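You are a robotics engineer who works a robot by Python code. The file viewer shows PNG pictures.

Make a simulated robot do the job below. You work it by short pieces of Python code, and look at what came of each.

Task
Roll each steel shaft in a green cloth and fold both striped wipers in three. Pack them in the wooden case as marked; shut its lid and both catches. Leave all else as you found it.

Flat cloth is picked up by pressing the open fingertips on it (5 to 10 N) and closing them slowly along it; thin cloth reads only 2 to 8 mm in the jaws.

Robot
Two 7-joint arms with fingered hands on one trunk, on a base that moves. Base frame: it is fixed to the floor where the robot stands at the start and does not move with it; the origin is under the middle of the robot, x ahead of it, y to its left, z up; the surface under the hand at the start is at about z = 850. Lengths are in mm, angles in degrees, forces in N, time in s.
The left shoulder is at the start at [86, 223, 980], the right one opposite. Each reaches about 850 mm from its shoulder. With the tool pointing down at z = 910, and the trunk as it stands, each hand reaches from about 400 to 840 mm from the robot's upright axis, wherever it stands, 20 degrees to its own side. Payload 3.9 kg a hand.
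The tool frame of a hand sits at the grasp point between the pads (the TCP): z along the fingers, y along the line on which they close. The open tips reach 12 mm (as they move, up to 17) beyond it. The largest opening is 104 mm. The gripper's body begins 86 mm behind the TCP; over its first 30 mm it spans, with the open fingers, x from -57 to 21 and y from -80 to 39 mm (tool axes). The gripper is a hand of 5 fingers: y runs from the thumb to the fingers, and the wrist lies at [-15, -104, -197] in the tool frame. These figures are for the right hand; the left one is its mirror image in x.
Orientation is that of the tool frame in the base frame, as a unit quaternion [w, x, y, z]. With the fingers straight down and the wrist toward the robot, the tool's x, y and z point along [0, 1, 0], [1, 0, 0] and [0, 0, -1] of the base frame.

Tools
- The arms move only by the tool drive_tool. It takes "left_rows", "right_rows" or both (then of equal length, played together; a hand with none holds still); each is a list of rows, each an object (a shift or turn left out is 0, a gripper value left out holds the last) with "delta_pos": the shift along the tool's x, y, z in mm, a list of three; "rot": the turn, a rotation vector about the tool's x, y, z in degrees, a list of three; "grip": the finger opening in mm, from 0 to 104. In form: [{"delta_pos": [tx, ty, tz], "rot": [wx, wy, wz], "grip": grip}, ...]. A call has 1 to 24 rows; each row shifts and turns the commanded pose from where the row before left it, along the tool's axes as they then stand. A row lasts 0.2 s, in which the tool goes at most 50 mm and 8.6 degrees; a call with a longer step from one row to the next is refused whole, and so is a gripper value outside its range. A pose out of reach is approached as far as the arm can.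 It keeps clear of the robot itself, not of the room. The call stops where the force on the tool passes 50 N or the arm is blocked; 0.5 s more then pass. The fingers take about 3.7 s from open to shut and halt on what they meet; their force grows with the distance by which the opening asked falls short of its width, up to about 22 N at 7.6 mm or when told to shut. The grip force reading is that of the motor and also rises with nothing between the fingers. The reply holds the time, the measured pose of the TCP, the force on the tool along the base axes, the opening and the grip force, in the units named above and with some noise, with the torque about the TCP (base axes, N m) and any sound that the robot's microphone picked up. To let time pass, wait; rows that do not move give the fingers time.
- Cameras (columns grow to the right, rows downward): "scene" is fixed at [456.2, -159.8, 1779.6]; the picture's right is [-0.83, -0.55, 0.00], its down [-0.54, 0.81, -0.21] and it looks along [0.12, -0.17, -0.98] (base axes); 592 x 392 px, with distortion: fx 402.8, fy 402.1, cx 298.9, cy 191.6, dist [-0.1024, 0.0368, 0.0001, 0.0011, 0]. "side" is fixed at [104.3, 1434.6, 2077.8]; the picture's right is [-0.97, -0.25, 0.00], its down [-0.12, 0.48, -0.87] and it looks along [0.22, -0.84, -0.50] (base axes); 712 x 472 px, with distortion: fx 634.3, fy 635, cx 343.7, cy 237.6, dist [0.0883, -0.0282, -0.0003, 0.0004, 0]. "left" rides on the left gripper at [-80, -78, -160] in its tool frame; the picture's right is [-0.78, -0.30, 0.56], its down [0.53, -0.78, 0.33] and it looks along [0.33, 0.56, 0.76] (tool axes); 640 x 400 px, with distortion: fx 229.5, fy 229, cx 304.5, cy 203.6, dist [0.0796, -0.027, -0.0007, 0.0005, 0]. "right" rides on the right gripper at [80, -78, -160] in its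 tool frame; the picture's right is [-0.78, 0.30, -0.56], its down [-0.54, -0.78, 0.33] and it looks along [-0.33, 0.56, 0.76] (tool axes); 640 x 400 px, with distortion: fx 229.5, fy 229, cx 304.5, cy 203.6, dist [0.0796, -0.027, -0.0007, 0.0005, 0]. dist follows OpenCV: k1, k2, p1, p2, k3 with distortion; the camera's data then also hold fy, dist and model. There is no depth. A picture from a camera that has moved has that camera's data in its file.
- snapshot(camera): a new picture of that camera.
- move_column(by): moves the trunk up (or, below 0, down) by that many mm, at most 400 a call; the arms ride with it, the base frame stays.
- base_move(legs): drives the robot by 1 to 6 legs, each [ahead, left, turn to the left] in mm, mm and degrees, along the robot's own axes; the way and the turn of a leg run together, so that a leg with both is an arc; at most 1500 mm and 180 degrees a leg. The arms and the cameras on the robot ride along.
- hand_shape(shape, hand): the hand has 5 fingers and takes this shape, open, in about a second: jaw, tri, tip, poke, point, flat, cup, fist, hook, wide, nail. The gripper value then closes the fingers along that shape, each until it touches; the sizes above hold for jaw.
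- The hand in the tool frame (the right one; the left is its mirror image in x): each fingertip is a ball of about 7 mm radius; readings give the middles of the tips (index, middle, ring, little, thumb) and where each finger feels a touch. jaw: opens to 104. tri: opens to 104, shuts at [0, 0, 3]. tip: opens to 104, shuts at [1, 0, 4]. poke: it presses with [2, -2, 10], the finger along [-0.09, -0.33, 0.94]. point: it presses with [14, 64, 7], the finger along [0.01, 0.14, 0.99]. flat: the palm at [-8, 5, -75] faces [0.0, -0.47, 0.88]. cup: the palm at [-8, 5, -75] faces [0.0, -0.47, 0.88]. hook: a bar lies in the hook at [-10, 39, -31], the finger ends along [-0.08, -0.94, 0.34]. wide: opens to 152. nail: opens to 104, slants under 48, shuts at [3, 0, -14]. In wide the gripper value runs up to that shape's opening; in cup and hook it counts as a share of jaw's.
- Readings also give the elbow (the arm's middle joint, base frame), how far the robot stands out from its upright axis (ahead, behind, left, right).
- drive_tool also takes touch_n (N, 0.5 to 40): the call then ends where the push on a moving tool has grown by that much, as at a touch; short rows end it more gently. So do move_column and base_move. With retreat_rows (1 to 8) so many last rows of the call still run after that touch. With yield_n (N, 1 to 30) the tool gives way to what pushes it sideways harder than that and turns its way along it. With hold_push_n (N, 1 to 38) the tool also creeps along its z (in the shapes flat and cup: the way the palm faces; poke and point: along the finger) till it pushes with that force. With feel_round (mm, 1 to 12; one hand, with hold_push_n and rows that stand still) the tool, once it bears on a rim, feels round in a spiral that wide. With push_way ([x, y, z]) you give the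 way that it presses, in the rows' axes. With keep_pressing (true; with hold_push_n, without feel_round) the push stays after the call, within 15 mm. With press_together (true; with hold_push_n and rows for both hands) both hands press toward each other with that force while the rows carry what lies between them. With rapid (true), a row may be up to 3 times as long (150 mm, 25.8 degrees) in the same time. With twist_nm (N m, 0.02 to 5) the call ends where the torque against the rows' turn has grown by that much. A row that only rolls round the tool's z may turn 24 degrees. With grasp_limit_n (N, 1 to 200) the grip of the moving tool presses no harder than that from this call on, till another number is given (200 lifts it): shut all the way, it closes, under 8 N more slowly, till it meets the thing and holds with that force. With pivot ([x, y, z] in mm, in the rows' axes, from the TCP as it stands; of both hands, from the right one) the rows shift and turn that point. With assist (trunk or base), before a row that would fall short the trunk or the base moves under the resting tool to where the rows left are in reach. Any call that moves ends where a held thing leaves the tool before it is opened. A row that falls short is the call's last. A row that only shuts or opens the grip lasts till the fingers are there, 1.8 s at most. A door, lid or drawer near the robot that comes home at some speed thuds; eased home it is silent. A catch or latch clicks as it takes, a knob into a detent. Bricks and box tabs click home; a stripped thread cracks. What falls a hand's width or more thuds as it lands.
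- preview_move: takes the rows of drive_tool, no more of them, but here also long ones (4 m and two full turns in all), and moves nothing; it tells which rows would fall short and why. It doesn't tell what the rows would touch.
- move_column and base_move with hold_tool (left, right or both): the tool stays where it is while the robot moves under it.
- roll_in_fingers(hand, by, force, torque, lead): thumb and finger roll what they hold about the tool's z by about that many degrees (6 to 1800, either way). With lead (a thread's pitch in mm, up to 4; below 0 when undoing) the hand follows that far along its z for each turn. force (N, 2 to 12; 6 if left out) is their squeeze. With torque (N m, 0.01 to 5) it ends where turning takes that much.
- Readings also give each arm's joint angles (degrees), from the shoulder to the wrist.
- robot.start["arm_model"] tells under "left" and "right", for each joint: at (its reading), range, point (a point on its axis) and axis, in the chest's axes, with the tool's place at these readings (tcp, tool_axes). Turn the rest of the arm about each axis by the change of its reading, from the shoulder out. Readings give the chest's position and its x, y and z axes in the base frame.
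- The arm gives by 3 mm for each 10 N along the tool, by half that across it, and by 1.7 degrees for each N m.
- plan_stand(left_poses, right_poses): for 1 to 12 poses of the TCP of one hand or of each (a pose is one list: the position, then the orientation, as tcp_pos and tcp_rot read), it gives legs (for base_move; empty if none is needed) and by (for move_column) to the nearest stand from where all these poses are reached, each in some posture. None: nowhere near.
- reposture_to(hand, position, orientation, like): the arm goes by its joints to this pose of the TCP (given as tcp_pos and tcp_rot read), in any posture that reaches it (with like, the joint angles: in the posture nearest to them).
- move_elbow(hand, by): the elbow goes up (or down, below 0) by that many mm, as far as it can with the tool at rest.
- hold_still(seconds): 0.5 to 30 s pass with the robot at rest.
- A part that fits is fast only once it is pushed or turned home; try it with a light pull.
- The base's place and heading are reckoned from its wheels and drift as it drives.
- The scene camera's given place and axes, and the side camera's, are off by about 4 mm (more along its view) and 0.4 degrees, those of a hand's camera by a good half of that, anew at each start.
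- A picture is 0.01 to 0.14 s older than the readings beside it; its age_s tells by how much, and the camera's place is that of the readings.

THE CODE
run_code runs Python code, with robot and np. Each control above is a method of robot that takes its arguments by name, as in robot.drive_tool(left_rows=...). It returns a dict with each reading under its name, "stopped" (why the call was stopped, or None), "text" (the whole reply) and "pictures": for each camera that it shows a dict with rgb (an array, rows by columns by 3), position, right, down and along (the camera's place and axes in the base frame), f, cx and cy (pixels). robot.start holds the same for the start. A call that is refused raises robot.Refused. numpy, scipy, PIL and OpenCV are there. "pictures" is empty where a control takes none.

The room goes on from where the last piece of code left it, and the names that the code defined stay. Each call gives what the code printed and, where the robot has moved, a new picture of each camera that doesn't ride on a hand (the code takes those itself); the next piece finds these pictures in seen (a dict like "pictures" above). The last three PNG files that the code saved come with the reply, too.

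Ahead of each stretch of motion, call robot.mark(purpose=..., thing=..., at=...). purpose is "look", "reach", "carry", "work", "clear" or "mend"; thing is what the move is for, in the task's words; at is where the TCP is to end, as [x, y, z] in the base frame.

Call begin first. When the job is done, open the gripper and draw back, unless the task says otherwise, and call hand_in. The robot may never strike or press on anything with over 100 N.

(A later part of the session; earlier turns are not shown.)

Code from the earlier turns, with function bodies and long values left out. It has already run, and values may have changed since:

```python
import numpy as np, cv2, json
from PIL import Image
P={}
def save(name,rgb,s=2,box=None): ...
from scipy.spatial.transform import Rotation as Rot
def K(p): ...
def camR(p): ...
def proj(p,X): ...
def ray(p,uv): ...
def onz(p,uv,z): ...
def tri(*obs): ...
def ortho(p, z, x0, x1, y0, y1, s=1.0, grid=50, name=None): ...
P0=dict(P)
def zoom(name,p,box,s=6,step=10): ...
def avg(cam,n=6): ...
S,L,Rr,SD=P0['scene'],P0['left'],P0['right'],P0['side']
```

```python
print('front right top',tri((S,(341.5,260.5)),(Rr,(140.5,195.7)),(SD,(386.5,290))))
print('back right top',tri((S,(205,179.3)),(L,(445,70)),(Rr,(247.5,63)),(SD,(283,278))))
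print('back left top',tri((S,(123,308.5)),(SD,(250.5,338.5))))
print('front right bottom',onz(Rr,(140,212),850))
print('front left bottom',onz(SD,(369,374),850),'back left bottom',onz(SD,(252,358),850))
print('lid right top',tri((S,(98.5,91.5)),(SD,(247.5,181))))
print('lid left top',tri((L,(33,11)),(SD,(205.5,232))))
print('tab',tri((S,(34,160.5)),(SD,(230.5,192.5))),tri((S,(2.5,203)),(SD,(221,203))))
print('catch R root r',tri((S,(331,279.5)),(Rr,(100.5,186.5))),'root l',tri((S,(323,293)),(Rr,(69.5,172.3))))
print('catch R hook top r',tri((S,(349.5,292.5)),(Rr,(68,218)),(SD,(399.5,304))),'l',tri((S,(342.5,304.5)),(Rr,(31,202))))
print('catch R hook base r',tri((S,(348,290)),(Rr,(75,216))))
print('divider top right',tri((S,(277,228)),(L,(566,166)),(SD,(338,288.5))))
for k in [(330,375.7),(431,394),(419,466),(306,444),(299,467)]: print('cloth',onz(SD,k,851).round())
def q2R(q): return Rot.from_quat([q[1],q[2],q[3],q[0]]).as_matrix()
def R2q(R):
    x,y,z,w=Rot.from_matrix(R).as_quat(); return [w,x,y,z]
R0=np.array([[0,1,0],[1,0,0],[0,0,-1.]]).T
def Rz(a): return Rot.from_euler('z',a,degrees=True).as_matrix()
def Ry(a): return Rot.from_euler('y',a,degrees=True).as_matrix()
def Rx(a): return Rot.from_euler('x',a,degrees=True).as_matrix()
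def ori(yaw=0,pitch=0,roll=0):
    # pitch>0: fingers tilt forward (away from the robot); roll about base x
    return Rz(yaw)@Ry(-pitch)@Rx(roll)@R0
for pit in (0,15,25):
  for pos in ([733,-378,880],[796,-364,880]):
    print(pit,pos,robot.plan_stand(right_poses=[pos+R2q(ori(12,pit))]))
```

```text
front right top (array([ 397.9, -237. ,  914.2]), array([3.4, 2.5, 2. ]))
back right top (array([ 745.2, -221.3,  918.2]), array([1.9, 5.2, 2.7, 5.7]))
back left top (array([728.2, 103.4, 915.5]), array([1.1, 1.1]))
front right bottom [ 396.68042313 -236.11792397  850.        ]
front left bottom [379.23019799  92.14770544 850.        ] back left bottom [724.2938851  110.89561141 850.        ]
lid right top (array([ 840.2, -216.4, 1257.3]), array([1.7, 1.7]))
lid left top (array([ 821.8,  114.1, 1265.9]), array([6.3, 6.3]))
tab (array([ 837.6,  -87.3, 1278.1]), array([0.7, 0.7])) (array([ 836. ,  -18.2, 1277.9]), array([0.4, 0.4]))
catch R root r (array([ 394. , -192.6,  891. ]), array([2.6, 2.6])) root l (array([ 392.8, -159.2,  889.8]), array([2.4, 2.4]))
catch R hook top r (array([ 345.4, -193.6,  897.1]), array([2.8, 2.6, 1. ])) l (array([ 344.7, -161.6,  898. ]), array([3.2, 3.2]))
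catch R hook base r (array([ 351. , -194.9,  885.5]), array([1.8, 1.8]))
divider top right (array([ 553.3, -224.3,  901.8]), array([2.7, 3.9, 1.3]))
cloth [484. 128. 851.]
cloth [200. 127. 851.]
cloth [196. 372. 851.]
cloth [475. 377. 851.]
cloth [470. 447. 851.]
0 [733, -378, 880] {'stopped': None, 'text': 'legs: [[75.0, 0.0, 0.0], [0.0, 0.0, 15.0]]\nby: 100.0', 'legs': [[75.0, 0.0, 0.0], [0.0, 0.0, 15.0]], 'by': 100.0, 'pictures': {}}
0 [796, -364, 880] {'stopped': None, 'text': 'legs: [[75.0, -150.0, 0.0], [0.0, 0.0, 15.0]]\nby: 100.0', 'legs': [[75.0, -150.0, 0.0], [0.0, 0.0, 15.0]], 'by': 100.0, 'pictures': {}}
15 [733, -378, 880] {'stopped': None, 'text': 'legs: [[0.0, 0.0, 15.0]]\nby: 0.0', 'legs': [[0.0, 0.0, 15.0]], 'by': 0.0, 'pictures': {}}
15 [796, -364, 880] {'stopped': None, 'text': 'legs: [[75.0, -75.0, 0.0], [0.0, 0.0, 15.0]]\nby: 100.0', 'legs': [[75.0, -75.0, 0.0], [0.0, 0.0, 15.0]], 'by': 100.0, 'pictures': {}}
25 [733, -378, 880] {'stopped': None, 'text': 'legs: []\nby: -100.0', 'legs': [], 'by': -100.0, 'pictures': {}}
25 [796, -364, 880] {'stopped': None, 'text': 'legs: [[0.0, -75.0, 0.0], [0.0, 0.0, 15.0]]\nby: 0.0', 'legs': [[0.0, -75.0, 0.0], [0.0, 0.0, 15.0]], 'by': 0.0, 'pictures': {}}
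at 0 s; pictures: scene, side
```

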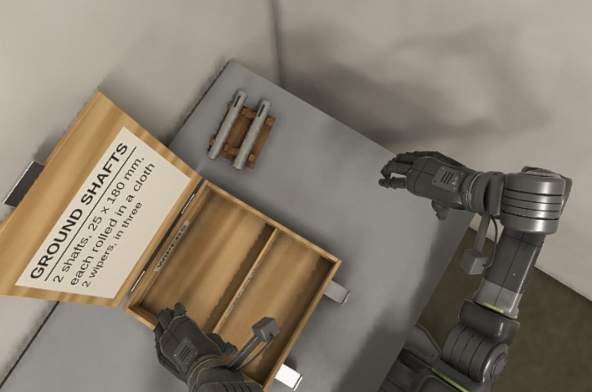

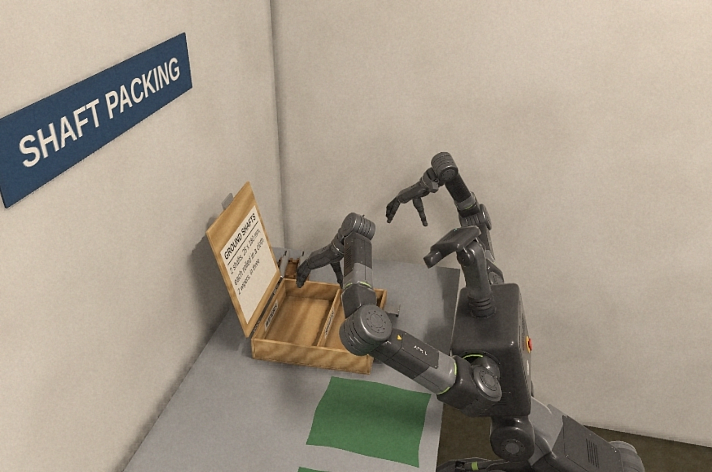

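```python
from scipy.interpolate import PchipInterpolator
from scipy.spatial.transform import Slerp
ST=dict(robot.start)
def upd(r):
    for k,v in r.items():
        if k not in('pictures',): ST[k]=v
    return r
def pose(h): return np.array(ST[h+'_tcp_pos'],float), q2R(ST[h+'_tcp_rot'])
def ang(A,B): return np.degrees(np.linalg.norm(Rot.from_matrix(A.T@B).as_rotvec()))
def curve(p0,Ra,wps,v=40,w=7.5,lin=False):
    ps=[np.array(p0,float)]+[np.array(x[0],float) for x in wps]; Rs=[Ra]+[x[1] for x in wps]
    c=[0]
    for i in range(1,len(ps)): c.append(c[-1]+max(np.linalg.norm(ps[i]-ps[i-1])/v,ang(Rs[i-1],Rs[i])/w,1e-3))
    c=np.array(c); ps=np.array(ps)
    if lin or len(ps)==2: f=lambda s:np.stack([np.interp(s,c,ps[:,k]) for k in range(3)],-1)
    else: f=PchipInterpolator(c,ps,axis=0)
    sl=Slerp(c,Rot.from_matrix(np.array(Rs)))
    s=np.linspace(0,c[-1],400); pp=f(s); RR=sl(s)
    d=np.maximum(np.linalg.norm(np.diff(pp,axis=0),axis=1)/v,np.degrees((RR[:-1].inv()*RR[1:]).magnitude())/w)+1e-9
    cum=np.r_[0,np.cumsum(d)]
    return (lambda u:(f(np.interp(u*cum[-1],cum,s)),sl(np.clip(np.interp(u*cum[-1],cum,s),0,c[-1])).as_matrix())),cum[-1]
def profile(n,ease=True):
    wv=np.ones(n)
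    if ease and n>=3: wv[0]=.55; wv[-1]=.45
    if ease and n>=6: wv[0]=.4; wv[1]=.8; wv[-2]=.7; wv[-1]=.3
    return np.cumsum(wv)/wv.sum(), wv.sum()
def poses2rows(p,R,seq,grip=None):
    rows=[]
    for i,(p1,R1) in enumerate(seq):
        rows.append({'delta_pos':[float(x) for x in R.T@(p1-p)],'rot':[float(x) for x in np.degrees(Rot.from_matrix(R.T@R1).as_rotvec())]})
        p,R=p1,R1
    if grip is not None: rows[0]['grip']=float(grip)
    return rows
def plan(left=None,right=None,v=40,w=7.5,gl=None,gr=None,nmin=1,ease=True,lin=False,start=None):
    cs={}
    for h,wp in(('left',left),('right',right)):
        if wp is not None:
            p,R=(start[h] if start and h in start else pose(h)); cs[h]=(p,R)+curve(p,R,wp,v,w,lin)
    T=max(c[3] for c in cs.values()); n=max(nmin,1)
    while profile(n,ease)[1]<T-1e-6: n+=1
    us=profile(n,ease)[0]; out={}
    for h,(p,R,f,_) in cs.items():
        out[h+'_rows']=poses2rows(p,R,[f(u) for u in us],gl if h=='left' else gr)
    return out
def brief(r,hs=('left','right')):
    print('t',r.get('time'),'stopped:',r.get('stopped'),'base',r.get('robot x, y, heading'),'trunk',r.get('trunk travel left (down, up)'))
    for h in hs:
        if h+'_tcp_pos' in r:
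            R=q2R(r[h+'_tcp_rot']); e=Rot.from_matrix(R@R0.T).as_euler('ZYX',degrees=True)
            print(' ',h,r[h+'_tcp_pos'],'ypr',np.round([e[0],-e[1],e[2]],1),'F',r.get(h+'_contact_force'),'T',r.get(h+'_ft_torque'),'w',r.get(h+'_width'),'gf',r.get(h+'_grip_force'),'j',np.round(r.get(h+'_joint angles',[])),'el',r.get(h+'_elbow'))
    known=('time','stopped','robot x','trunk travel','stands out','chest ')
    for ln in r['text'].split('\n'):
        if ln.startswith(known): continue
        if any(ln.startswith(h+'_'+k) for h in('left','right') for k in('tcp_','contact_force','ft_torque','width','grip_force','shape','fingertips','joint angles','elbow')): continue
        print('   |',ln)
def run(rows,quiet=False,**kw):
    n=len(next(iter(rows.values()))); r=None
    nch=int(np.ceil(n/24)); m=int(np.ceil(n/nch))
    for i in range(0,n,m):
        r=upd(robot.drive_tool(**{k:v[i:i+m] for k,v in rows.items()},**kw))
        if r.get('stopped'): break
    if not quiet: brief(r,[k[:-5] for k in rows])
    return r
def prev(rows):
    n=len(next(iter(rows.values())))
    print(n,'rows:',robot.preview_move(**{k:v[:24] for k,v in rows.items()})['text'])
sh1=np.array([734.5,-378,876.]); sh2=np.array([797,-364,876.])
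for pit in (0,10,20,30):
  for sh in (sh1,sh2):
    print(pit,sh); prev(plan(right=[(sh+[-20,0,70],ori(12,pit)),(sh,ori(12,pit))]))
```

```text
0 [ 734.5 -378.   876. ]
14 rows: every row is in reach
right fingertips at the last pose, as now bent (base frame): [[789.0, -359.0, 875.0], [794.0, -375.0, 874.0], [797.0, -392.0, 878.0], [798.0, -407.0, 897.0], [676.0, -389.0, 876.0]]
0 [ 797. -364.  876.]
16 rows: right hand would fall short: row 13, 14 (row 13: the arm is stretched; short by 10.0 mm and 0.0 degrees; the last pose is in reach with the trunk moved by -50.0 mm; with assist the robot looks for a place from which the rows are in reach)
right fingertips at the last pose, as now bent (base frame): [[852.0, -344.0, 875.0], [856.0, -360.0, 874.0], [860.0, -377.0, 878.0], [861.0, -392.0, 897.0], [738.0, -374.0, 875.0]]
10 [ 734.5 -378.   876. ]
14 rows: every row is in reach
right fingertips at the last pose, as now bent (base frame): [[789.0, -358.0, 885.0], [793.0, -375.0, 884.0], [796.0, -392.0, 888.0], [794.0, -407.0, 906.0], [677.0, -388.0, 865.0]]
10 [ 797. -364.  876.]
16 rows: every row is in reach
right fingertips at the last pose, as now bent (base frame): [[851.0, -344.0, 885.0], [856.0, -361.0, 884.0], [859.0, -377.0, 888.0], [856.0, -393.0, 906.0], [739.0, -374.0, 865.0]]
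20 [ 734.5 -378.   876. ]
14 rows: every row is in reach
right fingertips at the last pose, as now bent (base frame): [[786.0, -359.0, 895.0], [791.0, -375.0, 894.0], [793.0, -392.0, 898.0], [788.0, -409.0, 915.0], [680.0, -388.0, 855.0]]
20 [ 797. -364.  876.]
16 rows: every row is in reach
right fingertips at the last pose, as now bent (base frame): [[849.0, -345.0, 895.0], [854.0, -361.0, 894.0], [856.0, -378.0, 898.0], [851.0, -394.0, 915.0], [742.0, -374.0, 856.0]]
30 [ 734.5 -378.   876. ]
14 rows: every row is in reach
right fingertips at the last pose, as now bent (base frame): [[783.0, -360.0, 904.0], [788.0, -376.0, 904.0], [789.0, -393.0, 907.0], [782.0, -410.0, 923.0], [685.0, -387.0, 846.0]]
30 [ 797. -364.  876.]
16 rows: every row is in reach
right fingertips at the last pose, as now bent (base frame): [[845.0, -346.0, 904.0], [850.0, -362.0, 904.0], [852.0, -379.0, 907.0], [844.0, -396.0, 923.0], [747.0, -373.0, 846.0]]
at 0 s; pictures: scene, side
```

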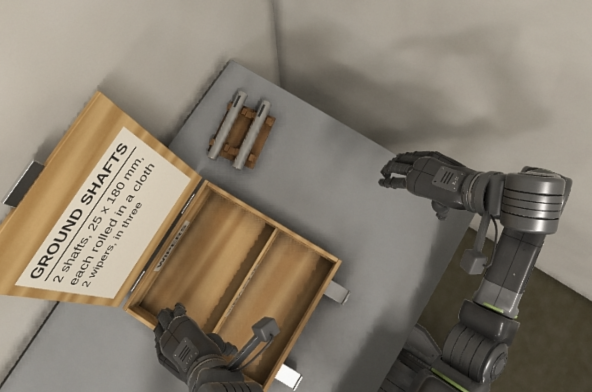

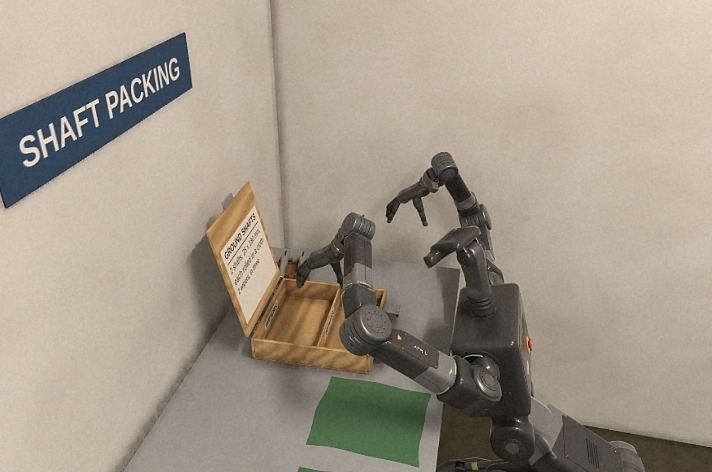

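```python
def snap(c):
    p=robot.snapshot(camera=c)['pictures'][c]; P[c]=p; return p
def overlay(name,p,polys=(),pts=(),s=2,box=None):
    im=Image.fromarray(np.asarray(p['rgb']).astype(np.uint8)); o=np.array([0,0])
    if box: im=im.crop(box); o=np.array(box[:2])
    im=np.array(im.resize((int(im.width*s),int(im.height*s)),Image.BICUBIC))
    for pl in polys:
        pl=np.array(pl,float); dense=np.concatenate([np.linspace(pl[i],pl[i+1],12) for i in range(len(pl)-1)])
        uv=proj(p,dense); ok=uv[:,0]>-9e3; uv=(uv[ok]-o+.5)*s
        if len(uv)>1: cv2.polylines(im,[uv.round().astype(np.int32)],False,(255,0,0),1)
    for X in pts:
        uv=(proj(p,X)[0]-o+.5)*s; cv2.circle(im,(int(uv[0]),int(uv[1])),3,(0,255,255),1)
    if name: Image.fromarray(im).save(name)
    return im
robot.mark(purpose='reach',thing='steel shaft',at=[734,-378,877])
r=run(plan(right=[(sh1+[-6,-1,60],ori(12,4))],gr=46))
p=avg('right',3); Pa=p
ax=np.array([-.212,.977,0])
overlay('a.png',p,[[sh1+90*ax,sh1-90*ax],[sh2+90*ax,sh2-90*ax]],s=2)
print(ST['right_fingertips'])
```

```text
t 3.6 stopped: None base [0.8, 0.3, 0.0] trunk [-115.0, 277.0]
  right [727.3, -377.5, 938.2] ypr [11.9  3.9  0.1] F [-0.3, 0.8, 0.3] T [-0.11, -0.01, -0.06] w 45.8 gf 0.1 j [117.  45. -81.  54.  88. -68.  -3.] el [326.0, -441.0, 1034.0]
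   | right joints allow a turn about the tool's z of: [100.0, -30.0]
[[5.9, 29.8, 4.1], [-11.0, 29.9, 4.1], [-27.5, 30.9, -0.2], [-41.9, 32.9, -12.5], [0.0, -30.6, 3.5]]
at 4 s; pictures: scene, side, a.png
```

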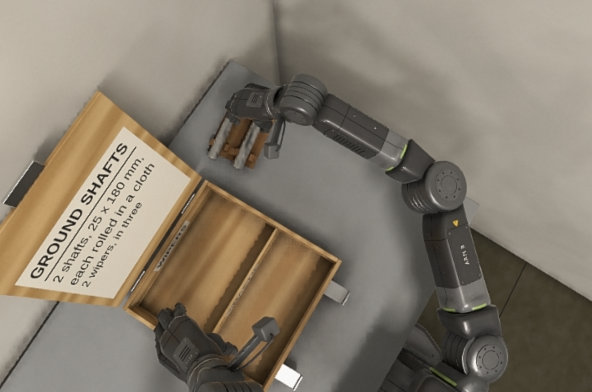

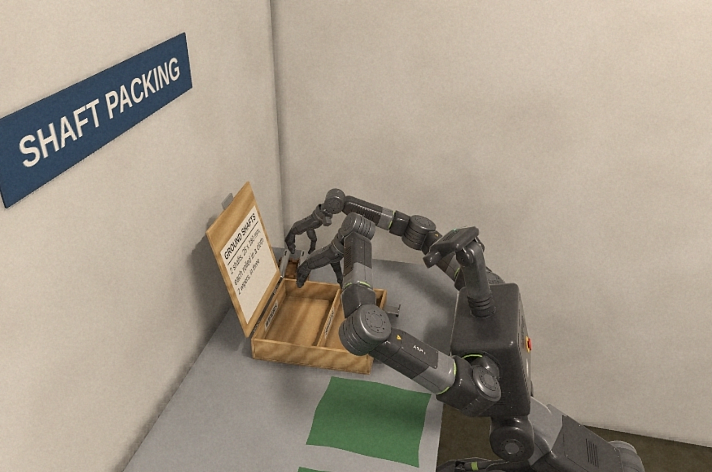

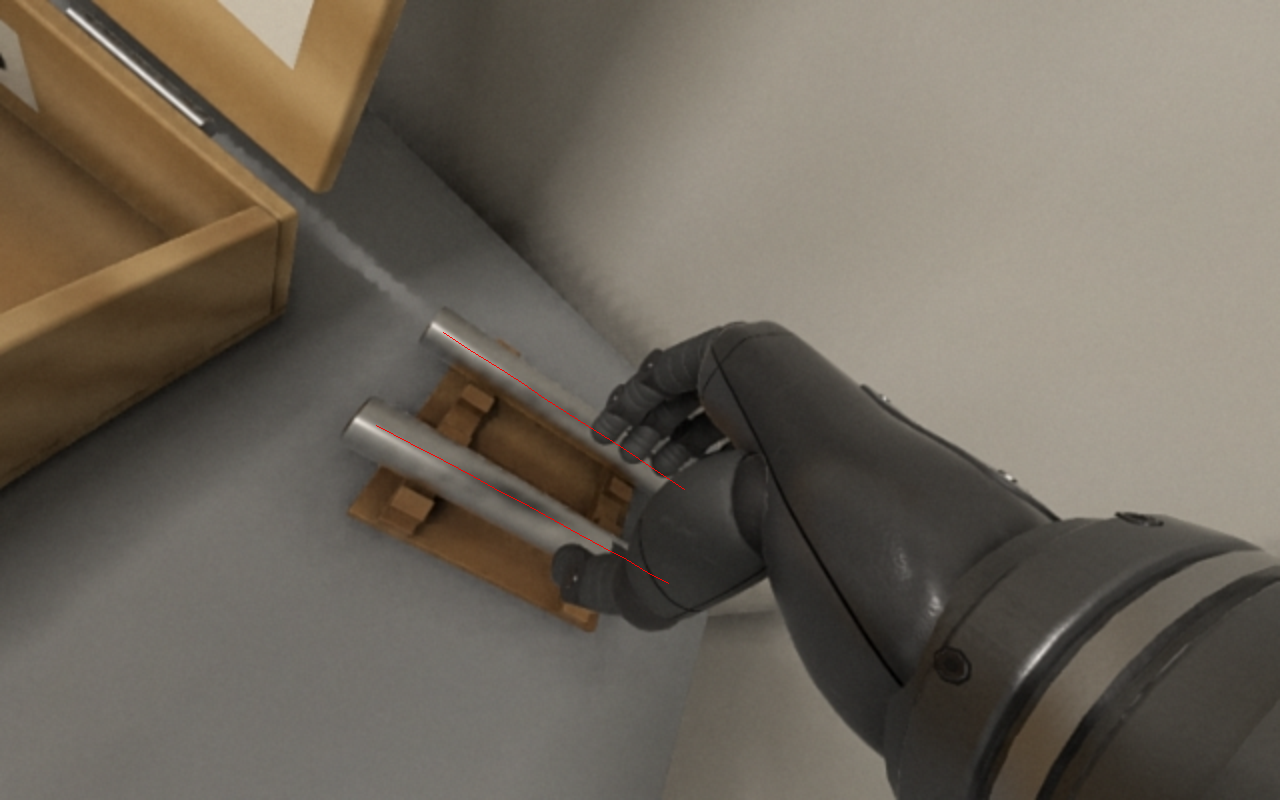

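```python
print(tri((S,(237,167)),(L,(508.5,67.5)),(Pa,(181,208.5))), onz(Pa,(181,208.5),876))
print(tri((S,(211,157)),(L,(469,55.5)),(Pa,(216,162.5))), onz(Pa,(216,162.5),876))
print('case corner',tri((S,(205,179.3)),(L,(445,70)),(Pa,(148.5,105.5)),(SD,(283,278))), onz(Pa,(142.5,155),850))
def tips(h):
    p,R=pose(h); return p+np.array(ST[h+'_fingertips'])@R.T
overlay('a.png',Pa,pts=tips('right'),s=6,box=(160,140,360,330));
```

```text
(array([ 711.2, -287.2,  886.4]), array([2.6, 0.6, 2. ])) [ 714.12061951 -284.10991581  876.        ]
(array([ 774.7, -274.3,  884.5]), array([3.9, 1.4, 4. ])) [ 776.67744048 -270.48439692  876.        ]
case corner (array([ 744.2, -220.6,  919.5]), array([2.7, 5.2, 3.1, 5.9])) [ 742.95964725 -218.47743797  850.        ]
at 4 s; pictures: a.png
```

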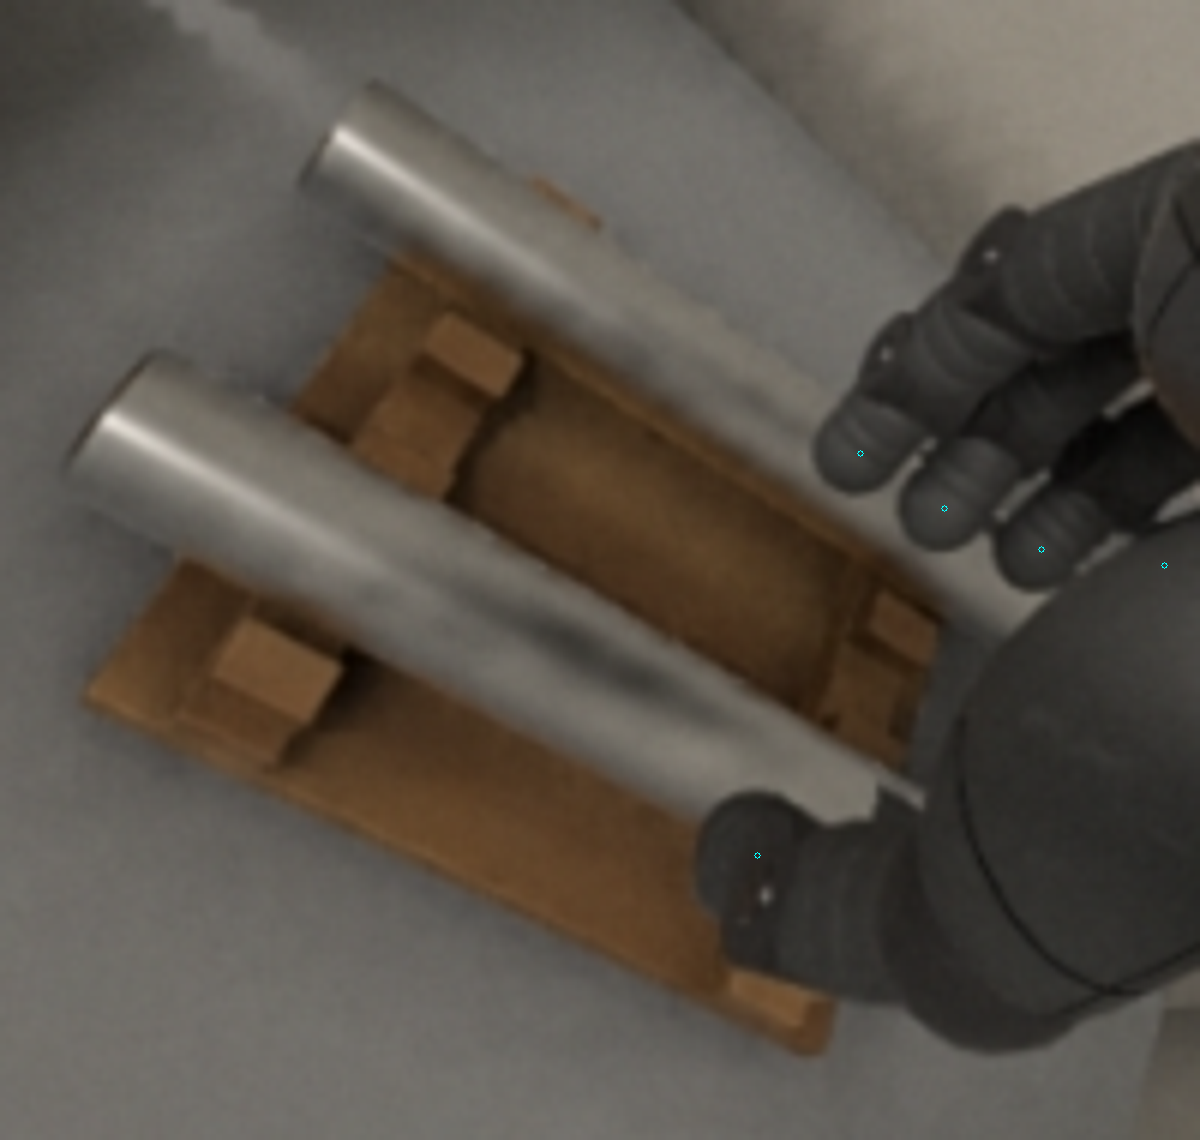

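```python
from scipy.optimize import least_squares
def cylfit(p,uvs,c0,yaw0,rad=12.5):
    def f(q):
        a=np.array([-np.sin(np.radians(q[2])),np.cos(np.radians(q[2])),0]); c=np.array([q[0],c0[1],q[1]])
        return [abs(np.dot(c-p['position'],np.cross(ray(p,u),a))/np.linalg.norm(np.cross(ray(p,u),a)))-rad for u in uvs]
    s=least_squares(f,[c0[0],c0[2],yaw0]); return s.x.round(1),s.fun.round(2)
z6=lambda x,y:(160+x/6-.5,140+y/6-.5)
print(cylfit(Pa,[z6(450,510),z6(620,607),z6(850,758),z6(190,555),z6(400,660),z6(690,805)],sh1,12))
print(onz(Pa,z6(85,695),855),tri((S,(252,168)),(L,(540,76)),(Pa,z6(85,693)),(Rr,(260.5,128))))
```

```text
(array([738.5, 860. ,  11.2]), array([ 0.56,  0.85, -1.68,  0.92,  0.21, -1.39]))
[ 685.79299914 -308.1288914   855.        ] (array([ 686.7, -310.1,  857.4]), array([3.4, 3.2, 2.5, 3.8]))
at 4 s; pictures: none, as the robot has not moved
```

```python
def grip(h,g,n=1,**kw):
    hs=[h] if isinstance(h,str) else h
    return run({x+'_rows':[{'grip':float(g)}]+[{} for _ in range(n-1)] for x in hs},**kw)
g1=np.array([732.6,-372.5,878.])
robot.mark(purpose='reach',thing='steel shaft',at=list(g1))
r=run(plan(right=[(g1,ori(11.8,3))],v=20))
r=grip('right',0,2)
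print(ST['right_fingertips'])
p=snap('right'); overlay('a.png',p,pts=tips('right'),s=4,box=(120,120,420,380));
```

```text
t 5.0 stopped: None base [0.8, 0.3, 0.0] trunk [-115.0, 277.0]
  right [732.6, -373.1, 879.6] ypr [12.   3.6 -0.1] F [-2.6, 0.2, 3.2] T [-0.09, -0.08, -0.06] w 45.3 gf 0.1 j [112.  46. -83.  57.  88. -62.  -1.] el [325.0, -446.0, 1010.0]
   | right_touch: [-, [-10.3, 47.9, -4.6], -, -, -]
   | right joints allow a turn about the tool's z of: [100.0, -30.0]
t 7.7 stopped: None base [0.8, 0.3, 0.0] trunk [-115.0, 277.0]
  right [733.1, -373.0, 876.6] ypr [12.3  3.3 -0.1] F [-1.8, 0.1, 0.7] T [-0.1, -0.02, 0.11] w 10.3 gf 22.4 j [112.  46. -83.  57.  88. -62.  -2.] el [325.0, -446.0, 1009.0]
   | left_mean force: [0.2, -0.16, 0.0]
   | right_mean force: [-0.76, 0.29, 0.71]
   | right_touch: [[5.9, 5.1, 0.7], [-11.0, 4.0, 1.0], [-26.9, 3.5, -0.4], [-43.5, 2.3, -9.4], [0.2, -18.4, -1.1]]
   | right joints allow a turn about the tool's z of: [100.0, -30.0]
[[6.2, 7.6, 4.3], [-10.7, 7.6, 3.6], [-27.0, 8.9, 0.4], [-43.1, 6.4, -12.0], [1.2, -22.1, 3.9]]
at 8 s; pictures: scene, side, a.png
```

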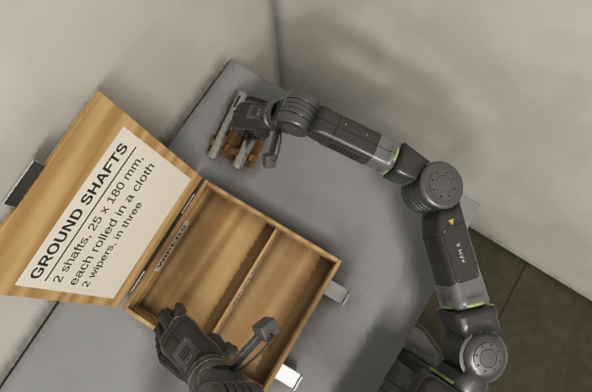

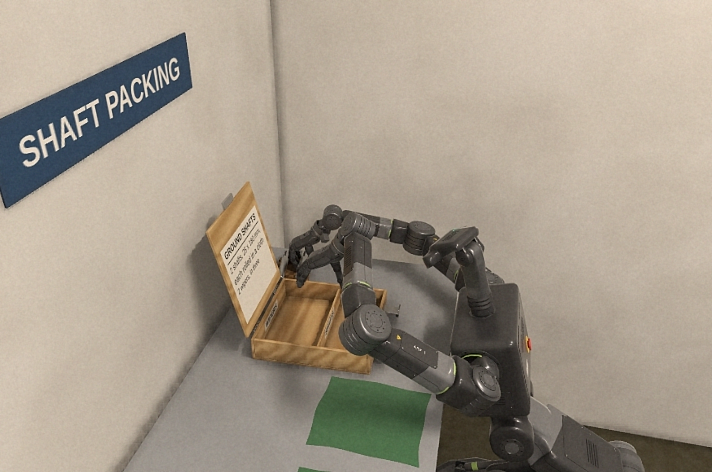

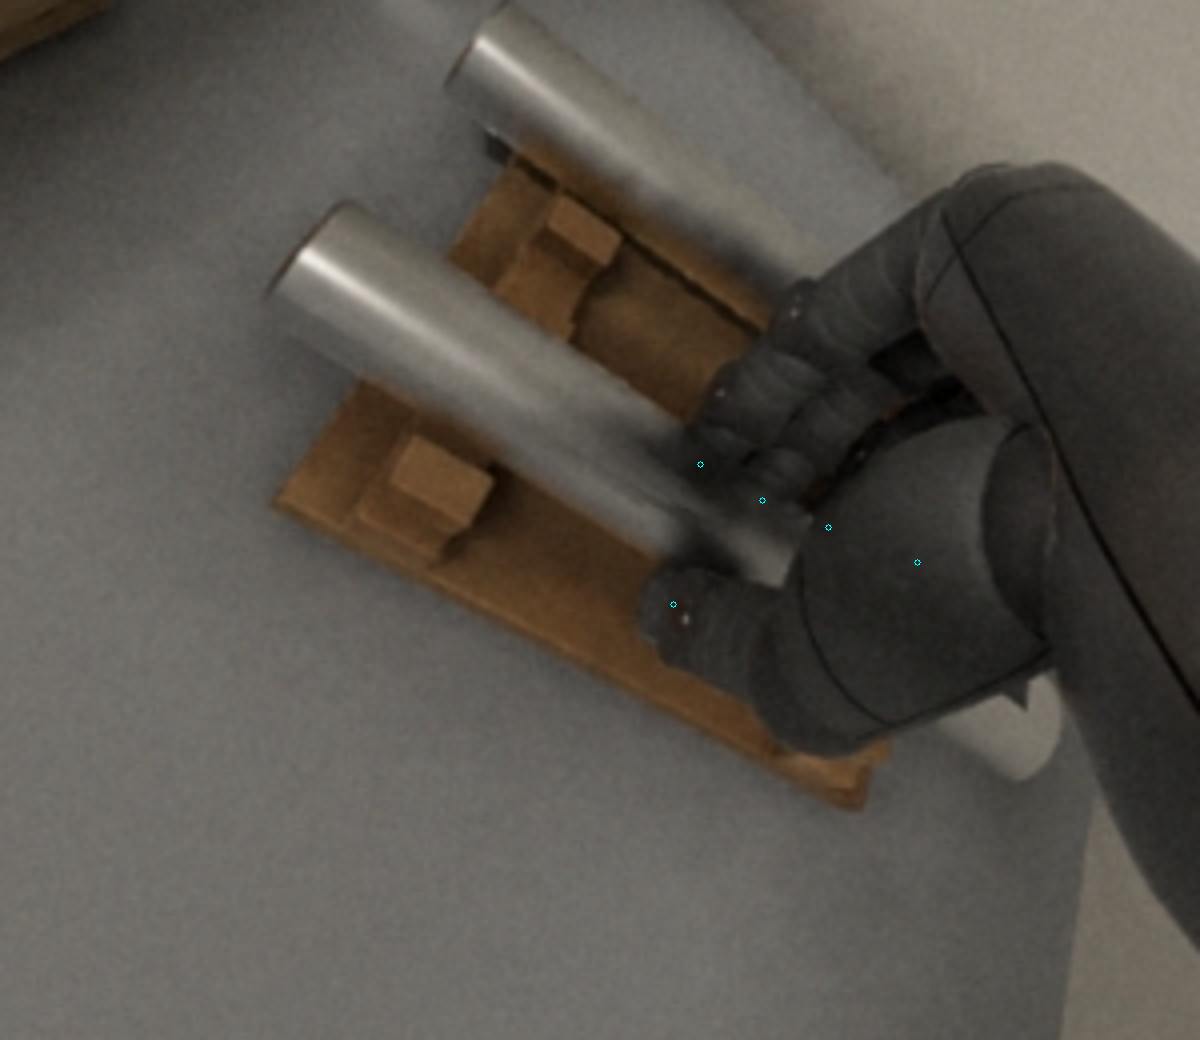

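```python
Pb=p
print(tri((Pa,(178.7,208.2)),(Pb,(195.8,181.5))), tri((Pa,(215.8,162.3)),(Pb,(238.3,130.5))))
robot.mark(purpose='carry',thing='steel shaft',at=[540,-250,1010])
p0,Rc=pose('right')
r=run(plan(right=[(p0+[0,0,50],Rc)],v=20))
print(ST['right_fingertips'])
p=snap('right'); overlay('a.png',p,pts=tips('right'),s=4,box=(120,120,420,380));
```

```text
(array([ 707. , -284.8,  890.4]), array([0.2, 0.2])) (array([ 771.7, -271.6,  883. ]), array([0.1, 0.1]))
t 9.7 stopped: None base [0.8, 0.3, 0.0] trunk [-115.0, 277.0]
  right [732.7, -372.3, 927.6] ypr [12.1  3.  -0.2] F [0.2, 0.6, -6.9] T [-0.08, -0.02, -0.03] w 9.2 gf 22.3 j [117.  44. -81.  53.  88. -68.  -3.] el [331.0, -435.0, 1031.0]
   | right_touch: [[7.1, 6.1, 1.3], [-10.0, 4.4, 0.9], [-27.0, 2.8, -0.9], [-41.6, 0.9, -10.4], [1.5, -17.6, -0.8]]
   | right joints allow a turn about the tool's z of: [90.0, -30.0]
[[8.1, 9.1, 4.5], [-10.7, 7.6, 3.6], [-27.0, 8.0, 0.2], [-43.5, 6.2, -12.2], [2.1, -21.1, 3.4]]
at 10 s; pictures: scene, side, a.png
```

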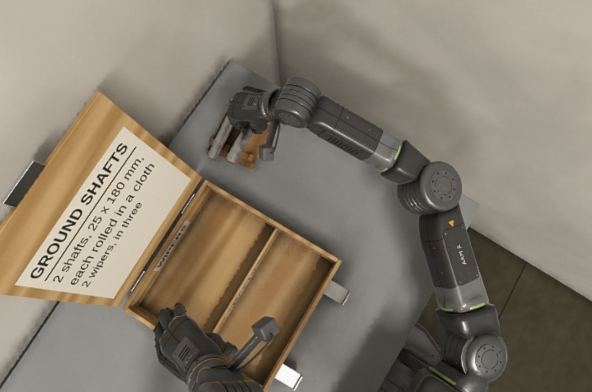

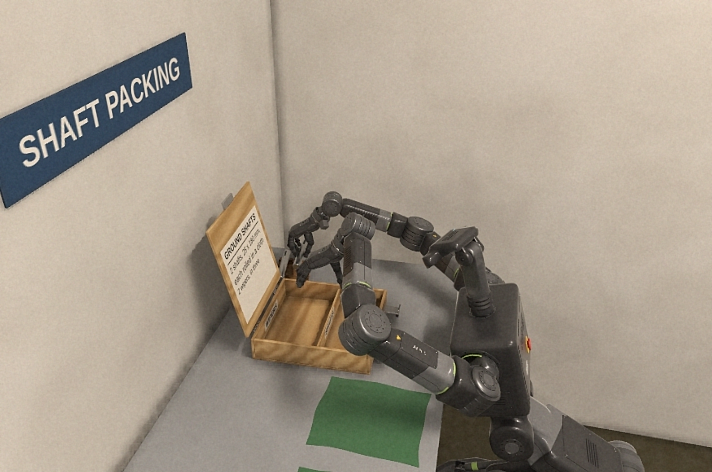

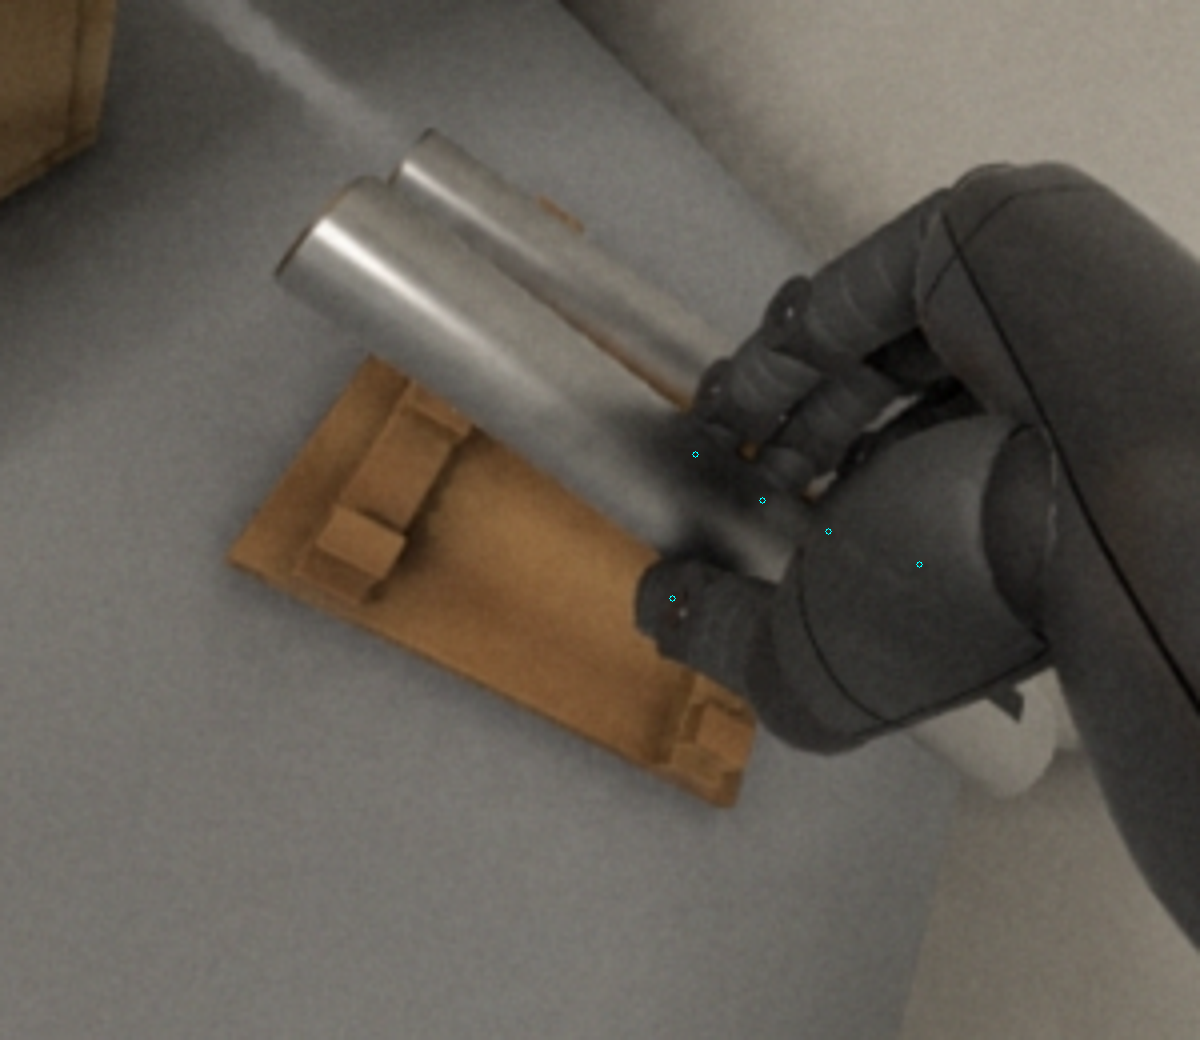

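```python
robot.mark(purpose='carry',thing='steel shaft',at=[290,190,1000])
rows=plan(right=[([690,-330,985],ori(10,2)),([565,-70,1005],ori(0,0))],left=[([500,250,1060],ori(-15,0))],v=36,gl=30)
prev(rows)
r=run(rows)
r=upd(robot.base_move(legs=[[-280,250,0]])); brief(r)
print(ST['right_fingertips'])
Pr=avg('right',3); Pl=avg('left',3)
save('a.png',Pr['rgb'],2); save('b.png',Pl['rgb'],2)
```

```text
13 rows: every row is in reach
left fingertips at the last pose, as now bent (base frame): [[553.0, 230.0, 1058.0], [558.0, 246.0, 1057.0], [564.0, 263.0, 1061.0], [565.0, 278.0, 1080.0], [442.0, 266.0, 1059.0]]
right fingertips at the last pose, as now bent (base frame): [[575.0, -62.0, 1002.0], [574.0, -81.0, 1002.0], [574.0, -97.0, 1006.0], [572.0, -113.0, 1017.0], [545.0, -68.0, 1003.0]]
t 13.5 stopped: None base [0.8, 0.3, 0.0] trunk [-115.0, 277.0]
  left [498.6, 250.8, 1060.7] ypr [-15.   -0.1  -0.1] F [-0.1, -0.3, -0.1] T [0.04, -0.01, 0.03] w 30.6 gf 0.2 j [ 135.   57.  -74.  103.  -85.   95. -146.] el [252.0, 487.0, 1081.0]
  right [565.8, -69.4, 1005.3] ypr [ 0.  -0.1  0.2] F [0.3, 0.3, -6.3] T [-0.05, 0.05, -0.01] w 9.4 gf 21.5 j [134.  28. -86.  95.  82. -90.  67.] el [349.0, -357.0, 1124.0]
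   | right_touch: [[5.5, 6.7, 1.0], [-10.4, 4.9, 1.7], [-26.1, 4.6, -0.3], [-42.6, 1.7, -10.6], [-1.1, -17.4, -1.0]]
   | left joints allow a turn about the tool's z of: [20.0, -120.0]
   | right joints allow a turn about the tool's z of: [100.0, -130.0]
t 16.4 stopped: None base [-288.8, 241.9, -0.1] trunk [-115.0, 277.0]
  left [206.4, 494.0, 1061.6] ypr [-15.   -0.1  -0.1] F [0.2, -0.1, 0.3] T [0.02, 0.04, 0.0] w 30.8 gf 0.0 j [ 135.   57.  -74.  103.  -85.   95. -146.] el [-39.0, 730.0, 1081.0]
  right [273.1, 173.4, 1006.6] ypr [ 0.  -0.1  0.2] F [0.1, 0.6, -6.3] T [-0.09, 0.02, -0.03] w 9.0 gf 22.3 j [134.  28. -86.  95.  83. -90.  67.] el [57.0, -115.0, 1124.1]
   | right_touch: [[6.4, 6.1, 1.1], [-10.8, 3.4, 2.2], [-27.0, 3.8, -1.2], [-43.3, 1.3, -10.6], [-1.1, -16.8, -1.0]]
[[6.1, 9.1, 3.6], [-9.9, 8.3, 4.1], [-27.2, 8.1, 0.1], [-43.2, 7.1, -11.4], [-0.1, -21.1, 2.9]]
at 16 s; pictures: scene, side, a.png, b.png
```

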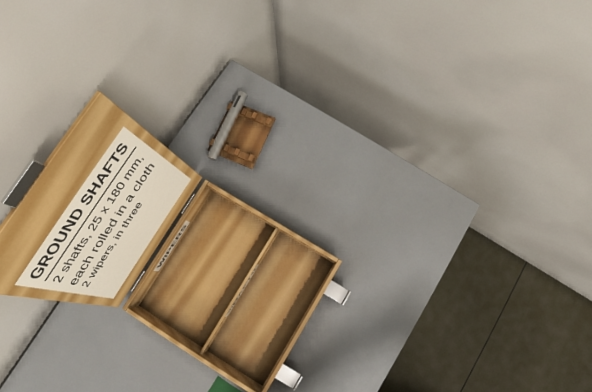

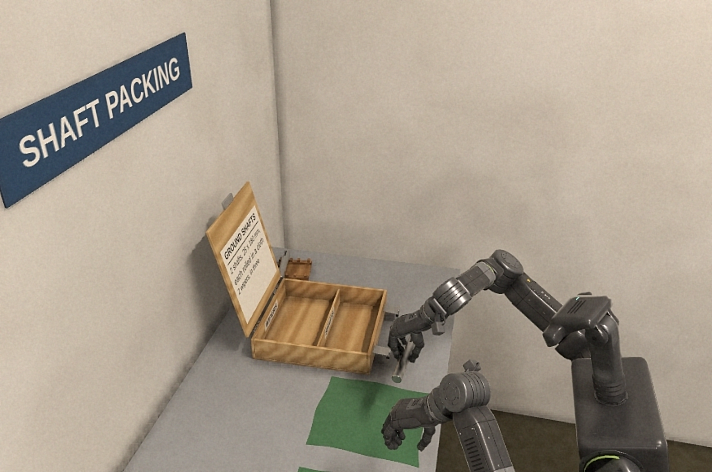

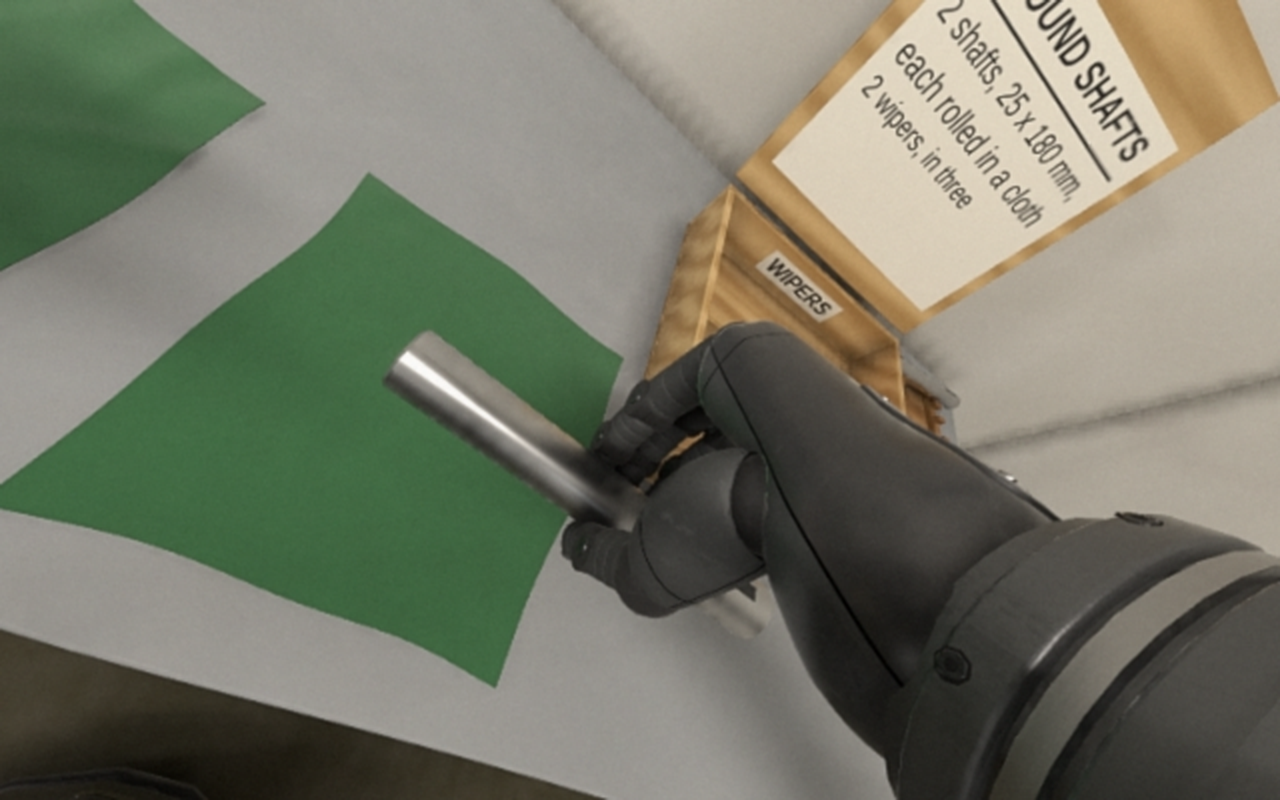

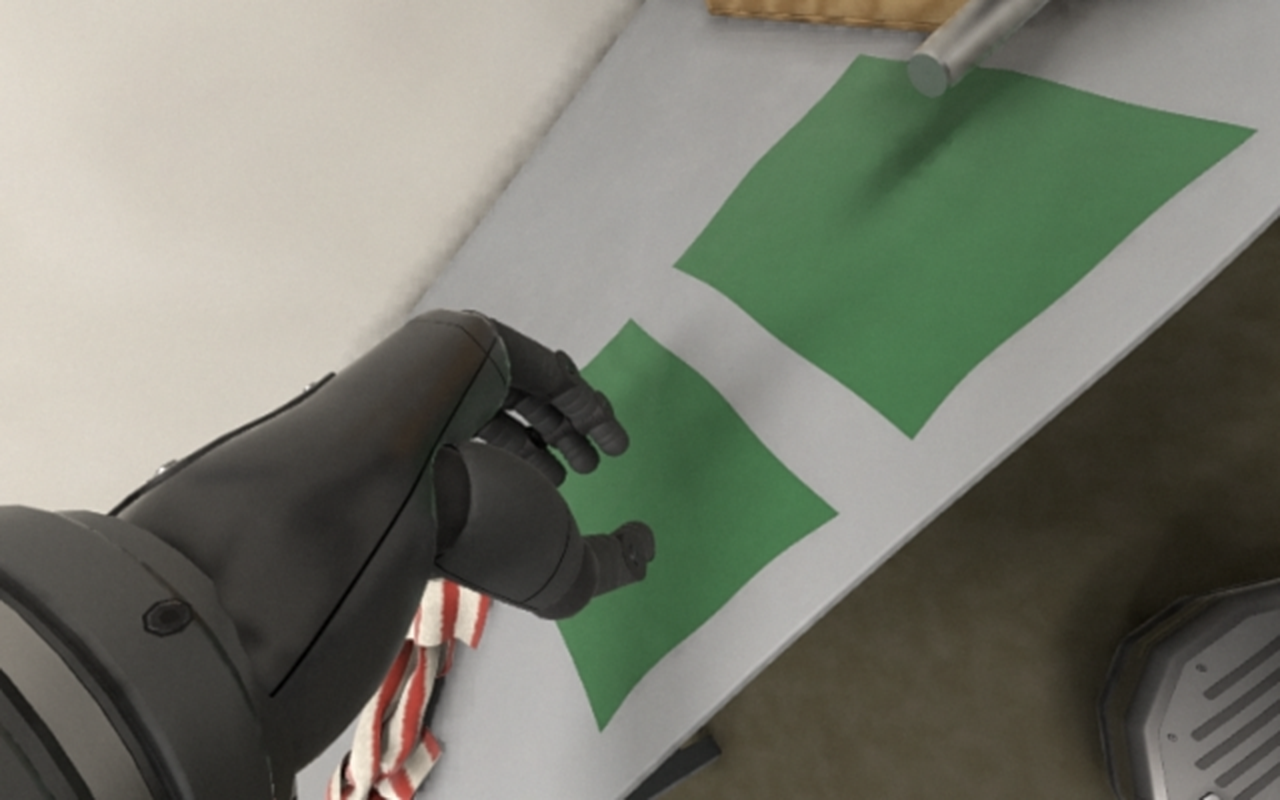

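```python
h2=lambda x,y:(x/2-.5,y/2-.5)
print('c1 near right',tri((Pr,h2(496,687)),(Pl,h2(1257,130))))
print('c1 far right',tri((Pr,h2(623,359)),(Pl,h2(861,54))))
print('c1 far left',tri((Pr,h2(369,172)),(Pl,h2(673,266))))
print('c1 near left',onz(Pl,h2(913,439),851))
print('c2 far right',tri((Pr,h2(266,103)),(Pl,h2(631,318))))
print('c2 near',onz(Pl,h2(838,514),851),onz(Pl,h2(602,732),851))
e=tri((Pr,h2(408,356)),(Pl,h2(928,75))); print('shaft left end',e)
p0,Rc=pose('right'); print('in tool',Rc.T@(e[0]-p0))
SD2=seen['side']; zoom('c.png',SD2,(360,320,440,400),10)
ortho(Pr,851,120,560,50,720,1.8,50,'a.png'); ortho(Pl,851,60,700,50,1400,1.05,50,'b.png');
```

```text
c1 near right (array([199.7, 124.3, 861.5]), array([1.7, 1.7]))
c1 far right (array([467.5, 129. , 868.9]), array([1.2, 1.2]))
c1 far left (array([475.2, 369.7, 859. ]), array([1.7, 1.7]))
c1 near left [197.89240431 368.56408688 851.        ]
c2 far right (array([472.3, 438.9, 856.1]), array([2., 2.]))
c2 near [192.76685772 440.16739683 851.        ] [189.76538567 693.63050395 851.        ]
shaft left end (array([ 274.3,  263.4, 1018.3]), array([0.2, 0.2]))
in tool [ 90.04883951   1.18372016 -11.31968685]
at 16 s; pictures: c.png, a.png, b.png
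```

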